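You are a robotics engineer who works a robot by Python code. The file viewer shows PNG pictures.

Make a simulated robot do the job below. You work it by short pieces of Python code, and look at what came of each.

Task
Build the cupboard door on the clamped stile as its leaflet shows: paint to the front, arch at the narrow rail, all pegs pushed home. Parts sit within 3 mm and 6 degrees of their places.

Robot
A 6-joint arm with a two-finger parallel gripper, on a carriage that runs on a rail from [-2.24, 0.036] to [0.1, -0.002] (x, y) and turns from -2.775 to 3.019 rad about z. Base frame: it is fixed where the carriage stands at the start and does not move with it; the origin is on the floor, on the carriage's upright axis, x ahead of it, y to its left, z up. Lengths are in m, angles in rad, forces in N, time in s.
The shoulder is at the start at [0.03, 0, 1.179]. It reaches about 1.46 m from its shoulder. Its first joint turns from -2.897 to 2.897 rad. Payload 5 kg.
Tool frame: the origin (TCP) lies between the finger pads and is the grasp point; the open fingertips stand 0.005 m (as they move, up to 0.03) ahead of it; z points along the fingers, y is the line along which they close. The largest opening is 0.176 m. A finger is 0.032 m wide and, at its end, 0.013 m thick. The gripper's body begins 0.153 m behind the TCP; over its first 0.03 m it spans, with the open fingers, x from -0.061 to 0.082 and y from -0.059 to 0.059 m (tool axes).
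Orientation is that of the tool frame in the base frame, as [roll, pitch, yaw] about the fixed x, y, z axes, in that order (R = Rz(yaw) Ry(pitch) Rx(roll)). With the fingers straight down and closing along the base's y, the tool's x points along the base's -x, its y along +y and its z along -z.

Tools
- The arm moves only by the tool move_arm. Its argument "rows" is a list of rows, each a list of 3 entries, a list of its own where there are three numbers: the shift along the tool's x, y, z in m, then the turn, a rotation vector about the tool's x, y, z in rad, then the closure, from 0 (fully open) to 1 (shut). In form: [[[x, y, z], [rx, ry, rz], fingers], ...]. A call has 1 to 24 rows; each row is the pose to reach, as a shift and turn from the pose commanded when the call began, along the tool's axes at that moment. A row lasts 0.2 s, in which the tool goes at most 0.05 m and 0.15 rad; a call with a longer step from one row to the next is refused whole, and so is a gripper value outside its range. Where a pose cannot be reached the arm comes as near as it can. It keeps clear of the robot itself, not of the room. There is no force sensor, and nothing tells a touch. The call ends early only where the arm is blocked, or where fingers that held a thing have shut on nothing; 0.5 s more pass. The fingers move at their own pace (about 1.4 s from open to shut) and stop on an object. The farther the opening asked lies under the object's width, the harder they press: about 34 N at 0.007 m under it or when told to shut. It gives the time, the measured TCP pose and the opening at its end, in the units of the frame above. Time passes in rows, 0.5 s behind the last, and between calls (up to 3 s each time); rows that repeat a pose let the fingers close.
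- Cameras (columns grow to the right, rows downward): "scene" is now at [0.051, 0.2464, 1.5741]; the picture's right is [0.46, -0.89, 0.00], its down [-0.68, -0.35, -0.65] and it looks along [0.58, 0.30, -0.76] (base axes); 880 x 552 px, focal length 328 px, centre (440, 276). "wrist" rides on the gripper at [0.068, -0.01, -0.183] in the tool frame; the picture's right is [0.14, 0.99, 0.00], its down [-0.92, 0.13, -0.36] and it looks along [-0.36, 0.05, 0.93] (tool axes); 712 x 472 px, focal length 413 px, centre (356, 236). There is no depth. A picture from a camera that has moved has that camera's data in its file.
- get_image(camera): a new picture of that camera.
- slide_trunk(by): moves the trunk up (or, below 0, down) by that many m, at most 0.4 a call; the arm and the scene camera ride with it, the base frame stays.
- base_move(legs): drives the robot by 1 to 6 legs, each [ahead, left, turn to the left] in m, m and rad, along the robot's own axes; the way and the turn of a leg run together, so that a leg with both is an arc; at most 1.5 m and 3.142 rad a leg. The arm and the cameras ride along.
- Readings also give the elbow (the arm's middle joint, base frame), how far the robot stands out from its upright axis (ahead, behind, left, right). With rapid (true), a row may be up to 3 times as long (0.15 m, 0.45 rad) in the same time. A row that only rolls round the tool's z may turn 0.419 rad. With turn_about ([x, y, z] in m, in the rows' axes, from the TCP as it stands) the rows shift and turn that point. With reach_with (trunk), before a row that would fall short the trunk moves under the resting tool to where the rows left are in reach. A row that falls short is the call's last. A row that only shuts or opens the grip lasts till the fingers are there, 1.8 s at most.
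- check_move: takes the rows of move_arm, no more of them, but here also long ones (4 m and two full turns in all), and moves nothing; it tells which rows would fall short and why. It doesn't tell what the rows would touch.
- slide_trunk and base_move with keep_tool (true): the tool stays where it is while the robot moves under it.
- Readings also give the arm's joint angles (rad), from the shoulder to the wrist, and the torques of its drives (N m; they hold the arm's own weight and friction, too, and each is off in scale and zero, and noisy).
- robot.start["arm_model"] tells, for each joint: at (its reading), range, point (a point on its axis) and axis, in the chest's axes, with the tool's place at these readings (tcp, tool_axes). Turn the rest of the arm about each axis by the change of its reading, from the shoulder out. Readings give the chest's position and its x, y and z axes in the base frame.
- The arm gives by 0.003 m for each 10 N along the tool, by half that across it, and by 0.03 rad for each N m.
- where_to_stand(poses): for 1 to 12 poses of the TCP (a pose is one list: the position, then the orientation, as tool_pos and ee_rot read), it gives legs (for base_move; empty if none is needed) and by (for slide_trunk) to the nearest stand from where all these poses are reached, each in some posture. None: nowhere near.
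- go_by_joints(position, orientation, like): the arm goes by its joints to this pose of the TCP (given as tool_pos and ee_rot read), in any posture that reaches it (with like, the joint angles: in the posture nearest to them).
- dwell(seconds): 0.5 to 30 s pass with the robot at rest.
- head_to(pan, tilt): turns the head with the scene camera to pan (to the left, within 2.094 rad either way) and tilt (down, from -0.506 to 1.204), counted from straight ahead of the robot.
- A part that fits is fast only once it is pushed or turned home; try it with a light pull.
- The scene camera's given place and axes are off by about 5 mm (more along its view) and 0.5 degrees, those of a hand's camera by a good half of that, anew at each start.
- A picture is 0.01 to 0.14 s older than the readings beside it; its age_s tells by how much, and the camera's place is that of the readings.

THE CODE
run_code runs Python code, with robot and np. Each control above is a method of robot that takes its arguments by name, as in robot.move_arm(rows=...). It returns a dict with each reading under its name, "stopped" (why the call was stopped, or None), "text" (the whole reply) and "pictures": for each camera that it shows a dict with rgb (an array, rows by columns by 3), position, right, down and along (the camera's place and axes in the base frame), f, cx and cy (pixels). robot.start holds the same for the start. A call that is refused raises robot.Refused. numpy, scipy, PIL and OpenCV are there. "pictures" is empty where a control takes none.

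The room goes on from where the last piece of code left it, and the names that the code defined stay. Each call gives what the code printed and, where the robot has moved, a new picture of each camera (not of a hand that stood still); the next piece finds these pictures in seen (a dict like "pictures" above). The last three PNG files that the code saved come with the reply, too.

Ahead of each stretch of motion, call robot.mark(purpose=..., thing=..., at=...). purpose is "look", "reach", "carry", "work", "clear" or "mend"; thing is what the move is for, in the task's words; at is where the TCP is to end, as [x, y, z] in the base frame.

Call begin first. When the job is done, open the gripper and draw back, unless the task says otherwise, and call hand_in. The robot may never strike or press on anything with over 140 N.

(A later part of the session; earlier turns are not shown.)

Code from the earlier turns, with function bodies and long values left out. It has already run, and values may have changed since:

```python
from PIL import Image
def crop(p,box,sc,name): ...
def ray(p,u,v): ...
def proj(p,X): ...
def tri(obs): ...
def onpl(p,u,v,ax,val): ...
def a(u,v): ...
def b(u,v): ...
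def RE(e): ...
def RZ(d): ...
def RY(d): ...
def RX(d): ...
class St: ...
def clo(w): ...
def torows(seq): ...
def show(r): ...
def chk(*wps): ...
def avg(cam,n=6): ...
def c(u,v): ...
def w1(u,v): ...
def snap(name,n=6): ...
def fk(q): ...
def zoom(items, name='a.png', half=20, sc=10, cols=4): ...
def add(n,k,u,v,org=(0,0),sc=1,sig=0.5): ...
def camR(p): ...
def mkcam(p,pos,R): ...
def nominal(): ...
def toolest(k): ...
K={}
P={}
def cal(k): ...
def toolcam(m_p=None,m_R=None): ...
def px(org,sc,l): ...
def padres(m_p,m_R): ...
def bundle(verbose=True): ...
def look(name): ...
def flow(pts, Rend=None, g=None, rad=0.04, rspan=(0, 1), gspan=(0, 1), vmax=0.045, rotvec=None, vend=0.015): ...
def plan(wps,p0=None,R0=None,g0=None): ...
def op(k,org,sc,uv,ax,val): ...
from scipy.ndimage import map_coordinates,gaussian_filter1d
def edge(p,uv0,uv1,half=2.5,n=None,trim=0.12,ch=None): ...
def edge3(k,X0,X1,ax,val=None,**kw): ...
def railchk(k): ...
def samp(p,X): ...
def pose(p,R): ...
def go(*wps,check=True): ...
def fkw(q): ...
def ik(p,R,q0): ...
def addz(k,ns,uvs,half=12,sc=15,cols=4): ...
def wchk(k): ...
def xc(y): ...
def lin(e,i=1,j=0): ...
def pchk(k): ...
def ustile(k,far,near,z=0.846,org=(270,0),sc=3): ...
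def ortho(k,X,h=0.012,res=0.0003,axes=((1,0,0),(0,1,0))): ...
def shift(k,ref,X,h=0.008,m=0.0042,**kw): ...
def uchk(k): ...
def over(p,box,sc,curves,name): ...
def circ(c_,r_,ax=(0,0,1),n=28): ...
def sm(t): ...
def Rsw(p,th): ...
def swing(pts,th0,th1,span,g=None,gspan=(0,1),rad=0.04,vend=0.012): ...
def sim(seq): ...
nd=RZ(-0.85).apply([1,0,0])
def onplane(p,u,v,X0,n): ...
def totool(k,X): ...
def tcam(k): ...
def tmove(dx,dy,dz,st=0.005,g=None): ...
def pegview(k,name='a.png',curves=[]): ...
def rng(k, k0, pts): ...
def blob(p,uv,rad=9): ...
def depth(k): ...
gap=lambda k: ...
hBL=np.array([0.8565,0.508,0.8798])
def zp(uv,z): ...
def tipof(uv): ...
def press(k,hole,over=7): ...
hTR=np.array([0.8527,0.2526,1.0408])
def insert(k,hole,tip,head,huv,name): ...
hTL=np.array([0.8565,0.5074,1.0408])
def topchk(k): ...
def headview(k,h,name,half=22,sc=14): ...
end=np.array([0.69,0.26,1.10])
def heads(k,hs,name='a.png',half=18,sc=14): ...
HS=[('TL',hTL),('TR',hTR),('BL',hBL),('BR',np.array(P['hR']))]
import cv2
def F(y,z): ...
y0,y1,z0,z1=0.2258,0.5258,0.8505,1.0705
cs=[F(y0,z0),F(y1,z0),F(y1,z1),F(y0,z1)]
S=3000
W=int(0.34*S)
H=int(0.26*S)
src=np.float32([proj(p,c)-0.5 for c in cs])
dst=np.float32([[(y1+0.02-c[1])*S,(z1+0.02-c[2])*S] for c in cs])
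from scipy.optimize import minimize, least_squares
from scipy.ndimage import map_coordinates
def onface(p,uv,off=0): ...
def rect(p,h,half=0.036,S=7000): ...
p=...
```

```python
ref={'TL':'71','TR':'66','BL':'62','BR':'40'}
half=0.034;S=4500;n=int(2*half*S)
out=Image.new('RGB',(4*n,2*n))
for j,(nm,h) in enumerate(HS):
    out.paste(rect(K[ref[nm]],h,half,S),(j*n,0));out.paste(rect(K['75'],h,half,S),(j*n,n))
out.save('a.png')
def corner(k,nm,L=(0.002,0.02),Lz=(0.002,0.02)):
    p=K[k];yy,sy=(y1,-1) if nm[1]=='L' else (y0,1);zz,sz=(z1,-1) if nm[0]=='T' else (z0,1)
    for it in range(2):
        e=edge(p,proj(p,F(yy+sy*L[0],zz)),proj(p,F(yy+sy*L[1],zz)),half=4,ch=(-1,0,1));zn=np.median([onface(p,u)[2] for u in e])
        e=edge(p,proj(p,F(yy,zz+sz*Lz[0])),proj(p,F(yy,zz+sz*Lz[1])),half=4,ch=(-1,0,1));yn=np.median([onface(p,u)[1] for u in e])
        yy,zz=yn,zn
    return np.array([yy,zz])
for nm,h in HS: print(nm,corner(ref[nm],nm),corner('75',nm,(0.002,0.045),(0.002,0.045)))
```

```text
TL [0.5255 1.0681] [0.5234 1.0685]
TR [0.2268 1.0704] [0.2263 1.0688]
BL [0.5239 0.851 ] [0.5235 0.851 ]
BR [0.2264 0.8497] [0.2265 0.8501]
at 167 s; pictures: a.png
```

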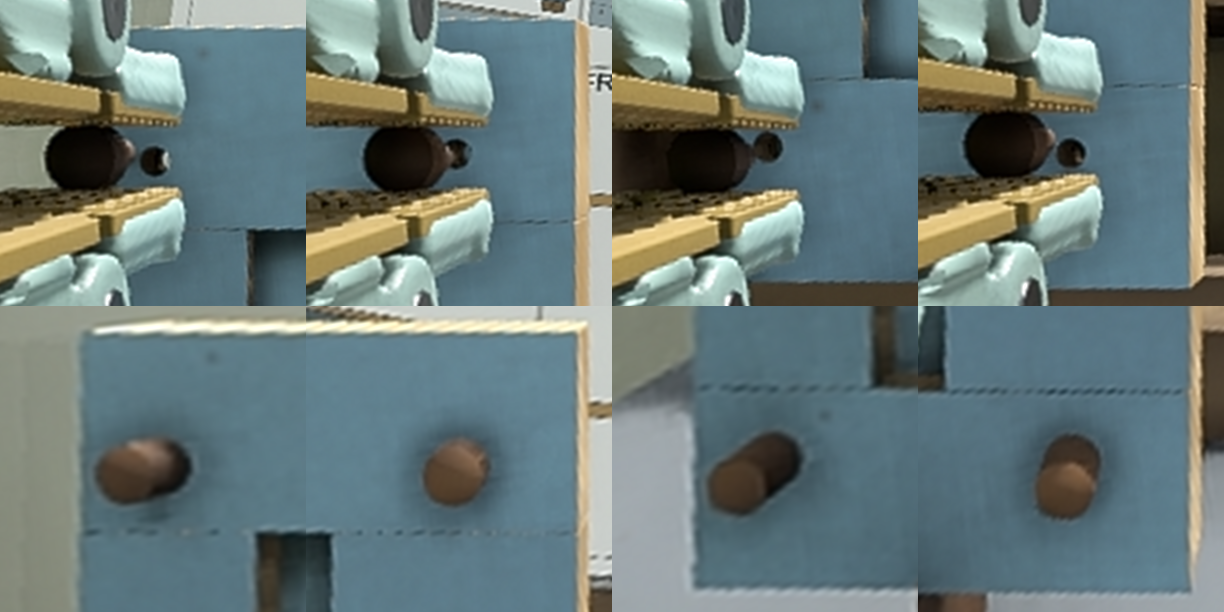

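```python
def zline(p,ya,yb,z,half=4):
    for it in range(2):
        e=edge(p,proj(p,F(ya,z)),proj(p,F(yb,z)),half=half);z=np.median([onface(p,u)[2] for u in e]);half=2
    return z
def yline(p,y,za,zb,half=4):
    for it in range(2):
        e=edge(p,proj(p,F(y,za)),proj(p,F(y,zb)),half=half,ch=(-1,0,1));y=np.median([onface(p,u)[1] for u in e]);half=2
    return y
def outline(p,c,rmin,rmax,ch=(1,0,-1),n=72):
    im=p['rgb'].astype(float);q=(im@np.array(ch))
    pts=[]
    for a in np.linspace(0,2*np.pi,n,endpoint=False):
        rs=np.linspace(rmin,rmax,120);X=np.stack([F(c[1]+r*np.cos(a),c[2]+r*np.sin(a)) for r in rs]);uv=proj(p,X)
        pr=map_coordinates(q,[uv[:,1]-.5,uv[:,0]-.5],order=3);g=-gaussian_filter1d(pr,5,order=1);pts.append(X[g.argmax()])
    return np.array(pts)
def fithead(k,h):
    p=K[k];c=onface(p,proj(p,h-nd*0.005));pts=outline(p,c,0.003,0.014,ch=(0.3,0,-1))
    c=pts.mean(0);pts=outline(p,c,0.004,0.013,ch=(0.3,0,-1))
    ray=c-p['position'];t=ray/(ray@nd)-nd;t=t[1:]
    def res(x):
        d=pts[:,1:]-x[:2];s=np.clip(d@t/(t@t),-0.0045,0.0045);return (np.linalg.norm(d-s[:,None]*t,axis=1)-x[2])*1e3
    r=least_squares(res,[c[1],c[2],0.0066],loss='soft_l1',f_scale=0.2,x_scale=1e-3)
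    return r.x,t
def fithole(k,h):
    p=K[k];c=h.copy()
    for it in range(2):
        pts=outline(p,c,0.0022,0.006,ch=(0.3,0,-1))
        r=least_squares(lambda x:(np.linalg.norm(pts[:,1:]-x[:2],axis=1)-0.0033)*1e3,[c[1],c[2]],loss='cauchy',f_scale=0.2,x_scale=1e-3);c=F(*r.x)
    return r.x
hBR=np.array(P['hR'])
a=fithole('40',hBR);zb=zline(K['40'],0.229,0.245,0.850);dzh=a[1]-zb;print('BR hole above bottom',dzh*1e3)
a=fithole('62',hBL+[0,0,.001]);zb=zline(K['62'],0.48,0.5,0.851);print('BL hole above bottom',(a[1]-zb)*1e3)
for k,nm,h,ya,yb in [(k,'BR',hBR,0.229,0.27) for k in ('66','67','67pr','68','75')]+[(k,'BL',hBL,0.485,0.522) for k in ('71','72','72pr','74','75')]:
    x,t=fithead(k,h);zb=zline(K[k],ya,yb,0.8503)
    print(k,nm,'front face depth mm',round((x[1]-zb-dzh)/t[1]*1e3+4.5,2),'r',round(x[2]*1e3,2),t)
a=fithole('66',hTR);zt=zline(K['66'],0.229,0.245,1.0704,2);ye=yline(K['66'],0.2265,1.03,1.06);print('TR hole',(a[0]-ye)*1e3,(zt-a[1])*1e3)
for k in ('68','75'):
    x,t=fithead(k,hTR);c_=corner(k,'TR',(0.002,0.02 if k=='68' else 0.045),(0.002,0.045))
    print(k,'TR',(x[0]-c_[0]-(a[0]-ye))/t[0]*1e3+4.5,(x[1]-c_[1]+dzh)/t[1]*1e3+4.5,t)
```

```text
BR hole above bottom 30.00511712958587
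BL hole above bottom 29.907331959489802
66 BR front face depth mm 10.69 r 6.7 [ 0.2748 -0.6937]
67 BR front face depth mm 10.64 r 6.63 [ 0.2813 -0.7309]
67pr BR front face depth mm 10.62 r 6.66 [ 0.305  -0.7901]
68 BR front face depth mm 10.79 r 6.66 [ 0.2695 -0.685 ]
75 BR front face depth mm 11.05 r 6.51 [ 0.1924 -0.6589]
71 BL front face depth mm 10.86 r 6.58 [ 0.2817 -0.701 ]
72 BL front face depth mm 10.83 r 6.6 [ 0.3067 -0.7222]
72pr BL front face depth mm 10.61 r 6.66 [ 0.3324 -0.7859]
74 BL front face depth mm 10.95 r 6.62 [ 0.2745 -0.6633]
75 BL front face depth mm 11.55 r 6.32 [ 0.942  -0.6592]
TR hole 26.54713212209267 31.33493762651529
68 TR 17.437230832725533 -120.31513464255204 [ 0.2728 -0.0189]
75 TR 5.655389441358025 10.450986242162989 [ 0.1913 -0.1872]
at 167 s; pictures: none, as the robot has not moved
```

```python
def jline(p,ya,yb,z):
    zs=z+np.linspace(-.004,.004,161);ys=np.linspace(ya,yb,80);Y,Z=np.meshgrid(ys,zs);uv=proj(p,np.stack([xc(Y)-.01,Y,Z],-1))
    pr=map_coordinates(p['rgb'].astype(float).mean(2),[uv[...,1]-.5,uv[...,0]-.5],order=3).mean(1)
    pr=gaussian_filter1d(pr,4);w=np.clip(np.median(pr)-pr-0.4*(np.median(pr)-pr.min()),0,None);i=pr.argmin();w[:max(0,i-20)]=0;w[i+21:]=0
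    return zs@w/w.sum()
def fithead2(k,h):
    p=K[k];c=onface(p,proj(p,h-nd*0.005));pts=outline(p,c,0.003,0.016,ch=(0.3,0,-1))
    c=pts.mean(0);pts=outline(p,c,0.004,0.015,ch=(0.3,0,-1))
    ray=c-p['position'];t=ray/(ray@nd)-nd;t=t[1:]
    def res(x):
        d=pts[:,1:]-x[:2];s=np.clip(d@t/(t@t),-x[3]/2,x[3]/2);return (np.linalg.norm(d-s[:,None]*t,axis=1)-x[2])*1e3
    return least_squares(res,[c[1],c[2],0.0066,0.009],loss='soft_l1',f_scale=0.2,x_scale=1e-3).x,t
for nm,h,kr,yr,ks,yv in (('BR',hBR,'40',(0.229,0.244),('66','67','68','75'),(0.232,0.272)),('BL',hBL,'62',(0.487,0.499),('71','72','74','75'),(0.49,0.52))):
    a=fithole(kr,h+[0,0,.0005]);dj=jline(K[kr],*yr,0.895)-a[1];print(nm,'hole below joint',round(dj*1e3,2))
    for k in ks:
        x,t=fithead2(k,h);mid=(x[1]-(jline(K[k],*yv,0.895)-dj))/t[1]
        print(' ',k,'len',round(x[3]*1e3,2),'r',round(x[2]*1e3,2),'gap',round((mid-x[3]/2)*1e3,2),'front',round((mid+x[3]/2)*1e3,2))
zoom([(K[k],*proj(K[k],hBR-nd*.005),k) for k in ('37','38','60','64','69','70')],'a.png',half=20,sc=10,cols=3)
for k in ('37','38','60','64','69','70'):print(k,K[k]['position'])
```

```text
BR hole below joint 15.15
  66 len 9.24 r 6.65 gap 1.54 front 10.79
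  67 len 9.35 r 6.58 gap 1.36 front 10.7
  68 len 9.05 r 6.66 gap 1.57 front 10.62
  75 len 9.49 r 6.45 gap 1.24 front 10.72
BL hole below joint 15.18
  71 len 9.42 r 6.51 gap 1.34 front 10.76
  72 len 9.19 r 6.57 gap 1.45 front 10.65
  74 len 9.07 r 6.6 gap 1.5 front 10.57
  75 len 9.26 r 6.34 gap 1.17 front 10.43
37 [0.7626 0.1414 1.0838]
38 [0.7644 0.1431 1.0383]
60 [0.7206 0.1437 1.0564]
64 [0.7636 0.0982 1.0548]
69 [0.7187 0.0997 1.0547]
70 [0.7189 0.0982 1.038 ]
at 167 s; pictures: a.png
```

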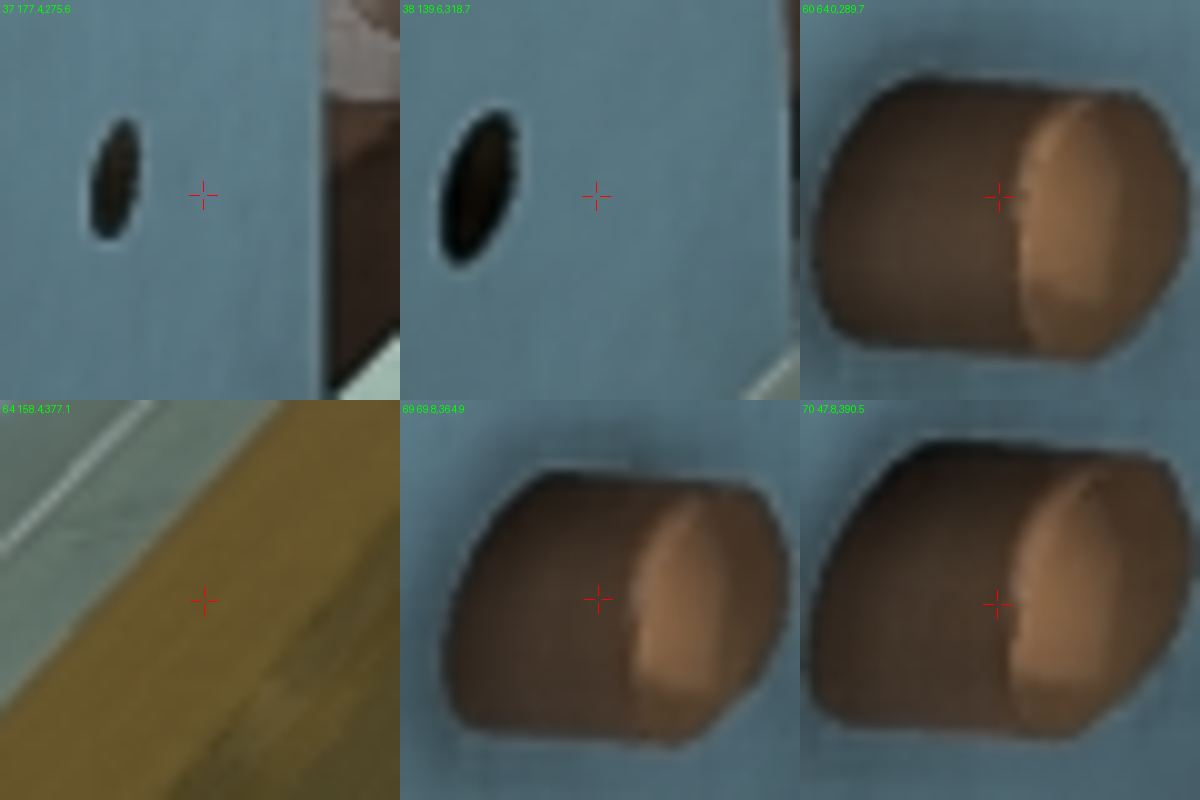

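```python
def fithead3(k,h):
    p=K[k];c=onface(p,proj(p,h-nd*0.0055))
    for it in range(2):
        pts=outline(p,c,0.004,0.018,ch=(0.6,0,-1),n=120);c=np.median(pts,0)*0+pts.mean(0)
    ray=c-p['position'];t=ray/(ray@nd)-nd;t=t[1:]
    def res(x):
        d=pts[:,1:]-x[:2];s=np.clip(d@t/(t@t),-x[3]/2,x[3]/2);return (np.linalg.norm(d-s[:,None]*t,axis=1)-x[2])*1e3
    return least_squares(res,[c[1],c[2],0.0066,0.009],loss='soft_l1',f_scale=0.2,x_scale=1e-3).x,t
A=[];b=[]
for k in ('60','61','69','70','66','67','68','75'):
    x,t=fithead3(k,hBR);zj=jline(K[k],0.232,0.272,0.895);ye=yline(K[k],0.2263,0.858,0.89)
    print(k,t,'len',round(x[3]*1e3,2),'r',round(x[2]*1e3,2),'dz',round((x[1]-zj)*1e3,2),'dy',round((x[0]-ye)*1e3,2),'zj',round(zj,4),'zb',round(zline(K[k],0.229,0.27,0.8503),4))
    A.append([1,t[1]]);b.append(x[1]-zj)
print('BR z rel joint, mid depth',np.linalg.lstsq(np.array(A),np.array(b),rcond=None)[0]*1e3)
for nm,h,ks,zr in (('BL',hBL,('71','72','74','75'),(0.858,0.89)),('TL',hTL,('74','75'),(1.028,1.06))):
    A=[];b=[]
    for k in ks:
        x,t=fithead2(k,h);ye=yline(K[k],0.5245,*zr)
        print(nm,k,t,'len',round(x[3]*1e3,2),'dy',round((x[0]-ye)*1e3,2));A.append([1,t[0]]);b.append(x[0]-ye)
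    print(nm,'y rel edge, mid depth',np.linalg.lstsq(np.array(A),np.array(b),rcond=None)[0]*1e3)
a=fithole('71',hTL-[0,0,.0015]);dj=a[1]-jline(K['71'],0.487,0.499,1.024);x,t=fithead('74',hTL)
print('TL hole above joint',dj*1e3,'head above joint',(x[1]-jline(K['74'],0.49,0.52,1.0245)-t[1]*0.005)*1e3)
```

```text
60 [ 0.8979 -1.4142] len 9.76 r 6.68 dz -23.6 dy 31.29 zj 0.8953 zb 0.8502
code95:5: RuntimeWarning: invalid value encountered in scalar divide
  return zs@w/w.sum()
61 [ 0.8801 -1.2574] len 9.73 r 6.68 dz nan dy 31.22 zj nan zb 0.8475
69 [ 1.2371 -1.3925] len 9.65 r 6.7 dz -23.55 dy 33.15 zj 0.8942 zb 0.8488
70 [ 1.2407 -1.2608] len 9.73 r 6.66 dz -22.74 dy 33.02 zj 0.8949 zb 0.8497
66 [ 0.2755 -0.695 ] len 9.15 r 6.63 dz -19.41 dy 27.71 zj 0.8949 zb 0.8498
67 [ 0.2819 -0.7321] len 9.27 r 6.58 dz -19.55 dy 27.71 zj 0.8951 zb 0.85
68 [ 0.2692 -0.6868] len 9.08 r 6.63 dz -19.3 dy 27.62 zj 0.8944 zb 0.8494
75 [ 0.1923 -0.6597] len 9.37 r 6.42 dz -19.07 dy 26.98 zj 0.8949 zb 0.8501
BR z rel joint, mid depth [nan nan]
BL 71 [ 0.2817 -0.701 ] len 9.42 dy -17.07
BL 72 [ 0.3067 -0.7222] len 9.19 dy -16.82
BL 74 [ 0.2745 -0.6633] len 9.07 dy -17.02
BL 75 [ 0.9419 -0.6592] len 9.26 dy -11.49
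BL y rel edge, mid depth [-19.3777   8.3746]
TL 74 [ 0.2733 -0.0225] len 12.22 dy -17.35
TL 75 [ 0.9394 -0.1882] len 8.64 dy -13.91
TL y rel edge, mid depth [-18.7637   5.1697]
TL hole above joint 15.132963052515214 head above joint 14.170760172850482
at 167 s; pictures: none, as the robot has not moved
```

```python
p0=robot.start['pictures']['scene'];p1=K['s74'];p2=K['s75']
def plan(p,z=0.8,S=700):
    ys=np.arange(0.8,-0.6,-1/S);xs=np.arange(1.3,0.6,-1/S);Y,X=np.meshgrid(ys,xs);uv=proj({k:(np.array(v) if k in('position','right','down','along') else v) for k,v in p.items()},np.stack([X,Y,np.full_like(X,z)],-1))
    return np.stack([map_coordinates(p['rgb'][:,:,j],[uv[...,1]-.5,uv[...,0]-.5],order=1) for j in range(3)],-1)
Image.fromarray(np.vstack([plan(p0),plan(p1),plan(p2)])).save('a.png')
```

```text
at 167 s; pictures: a.png
```

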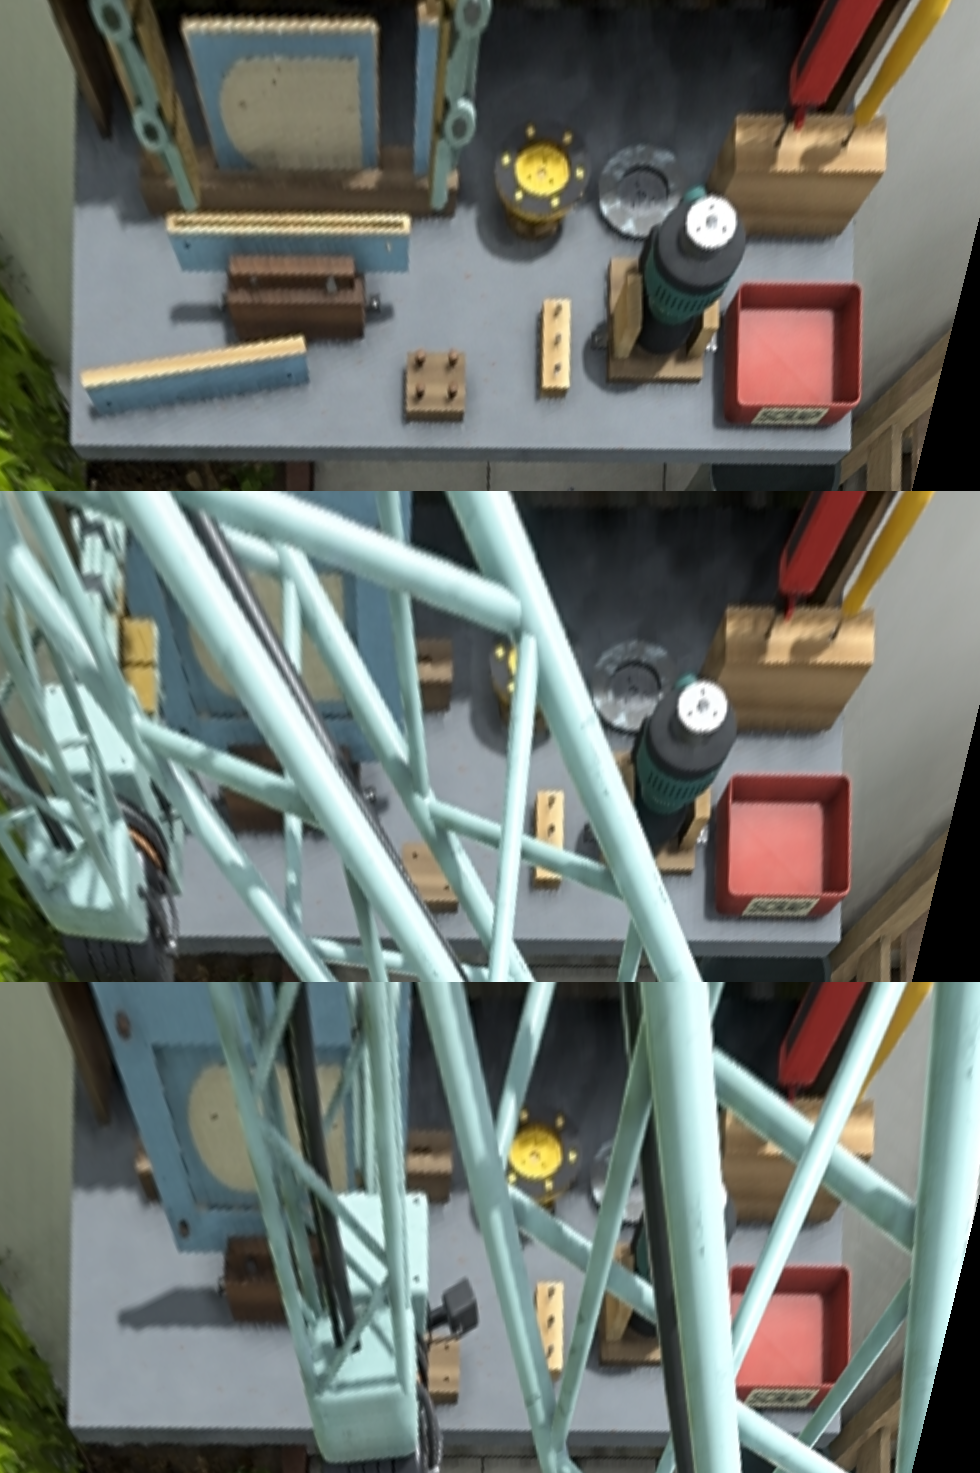

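Request:
hand_in()

```text
Handed in.
```

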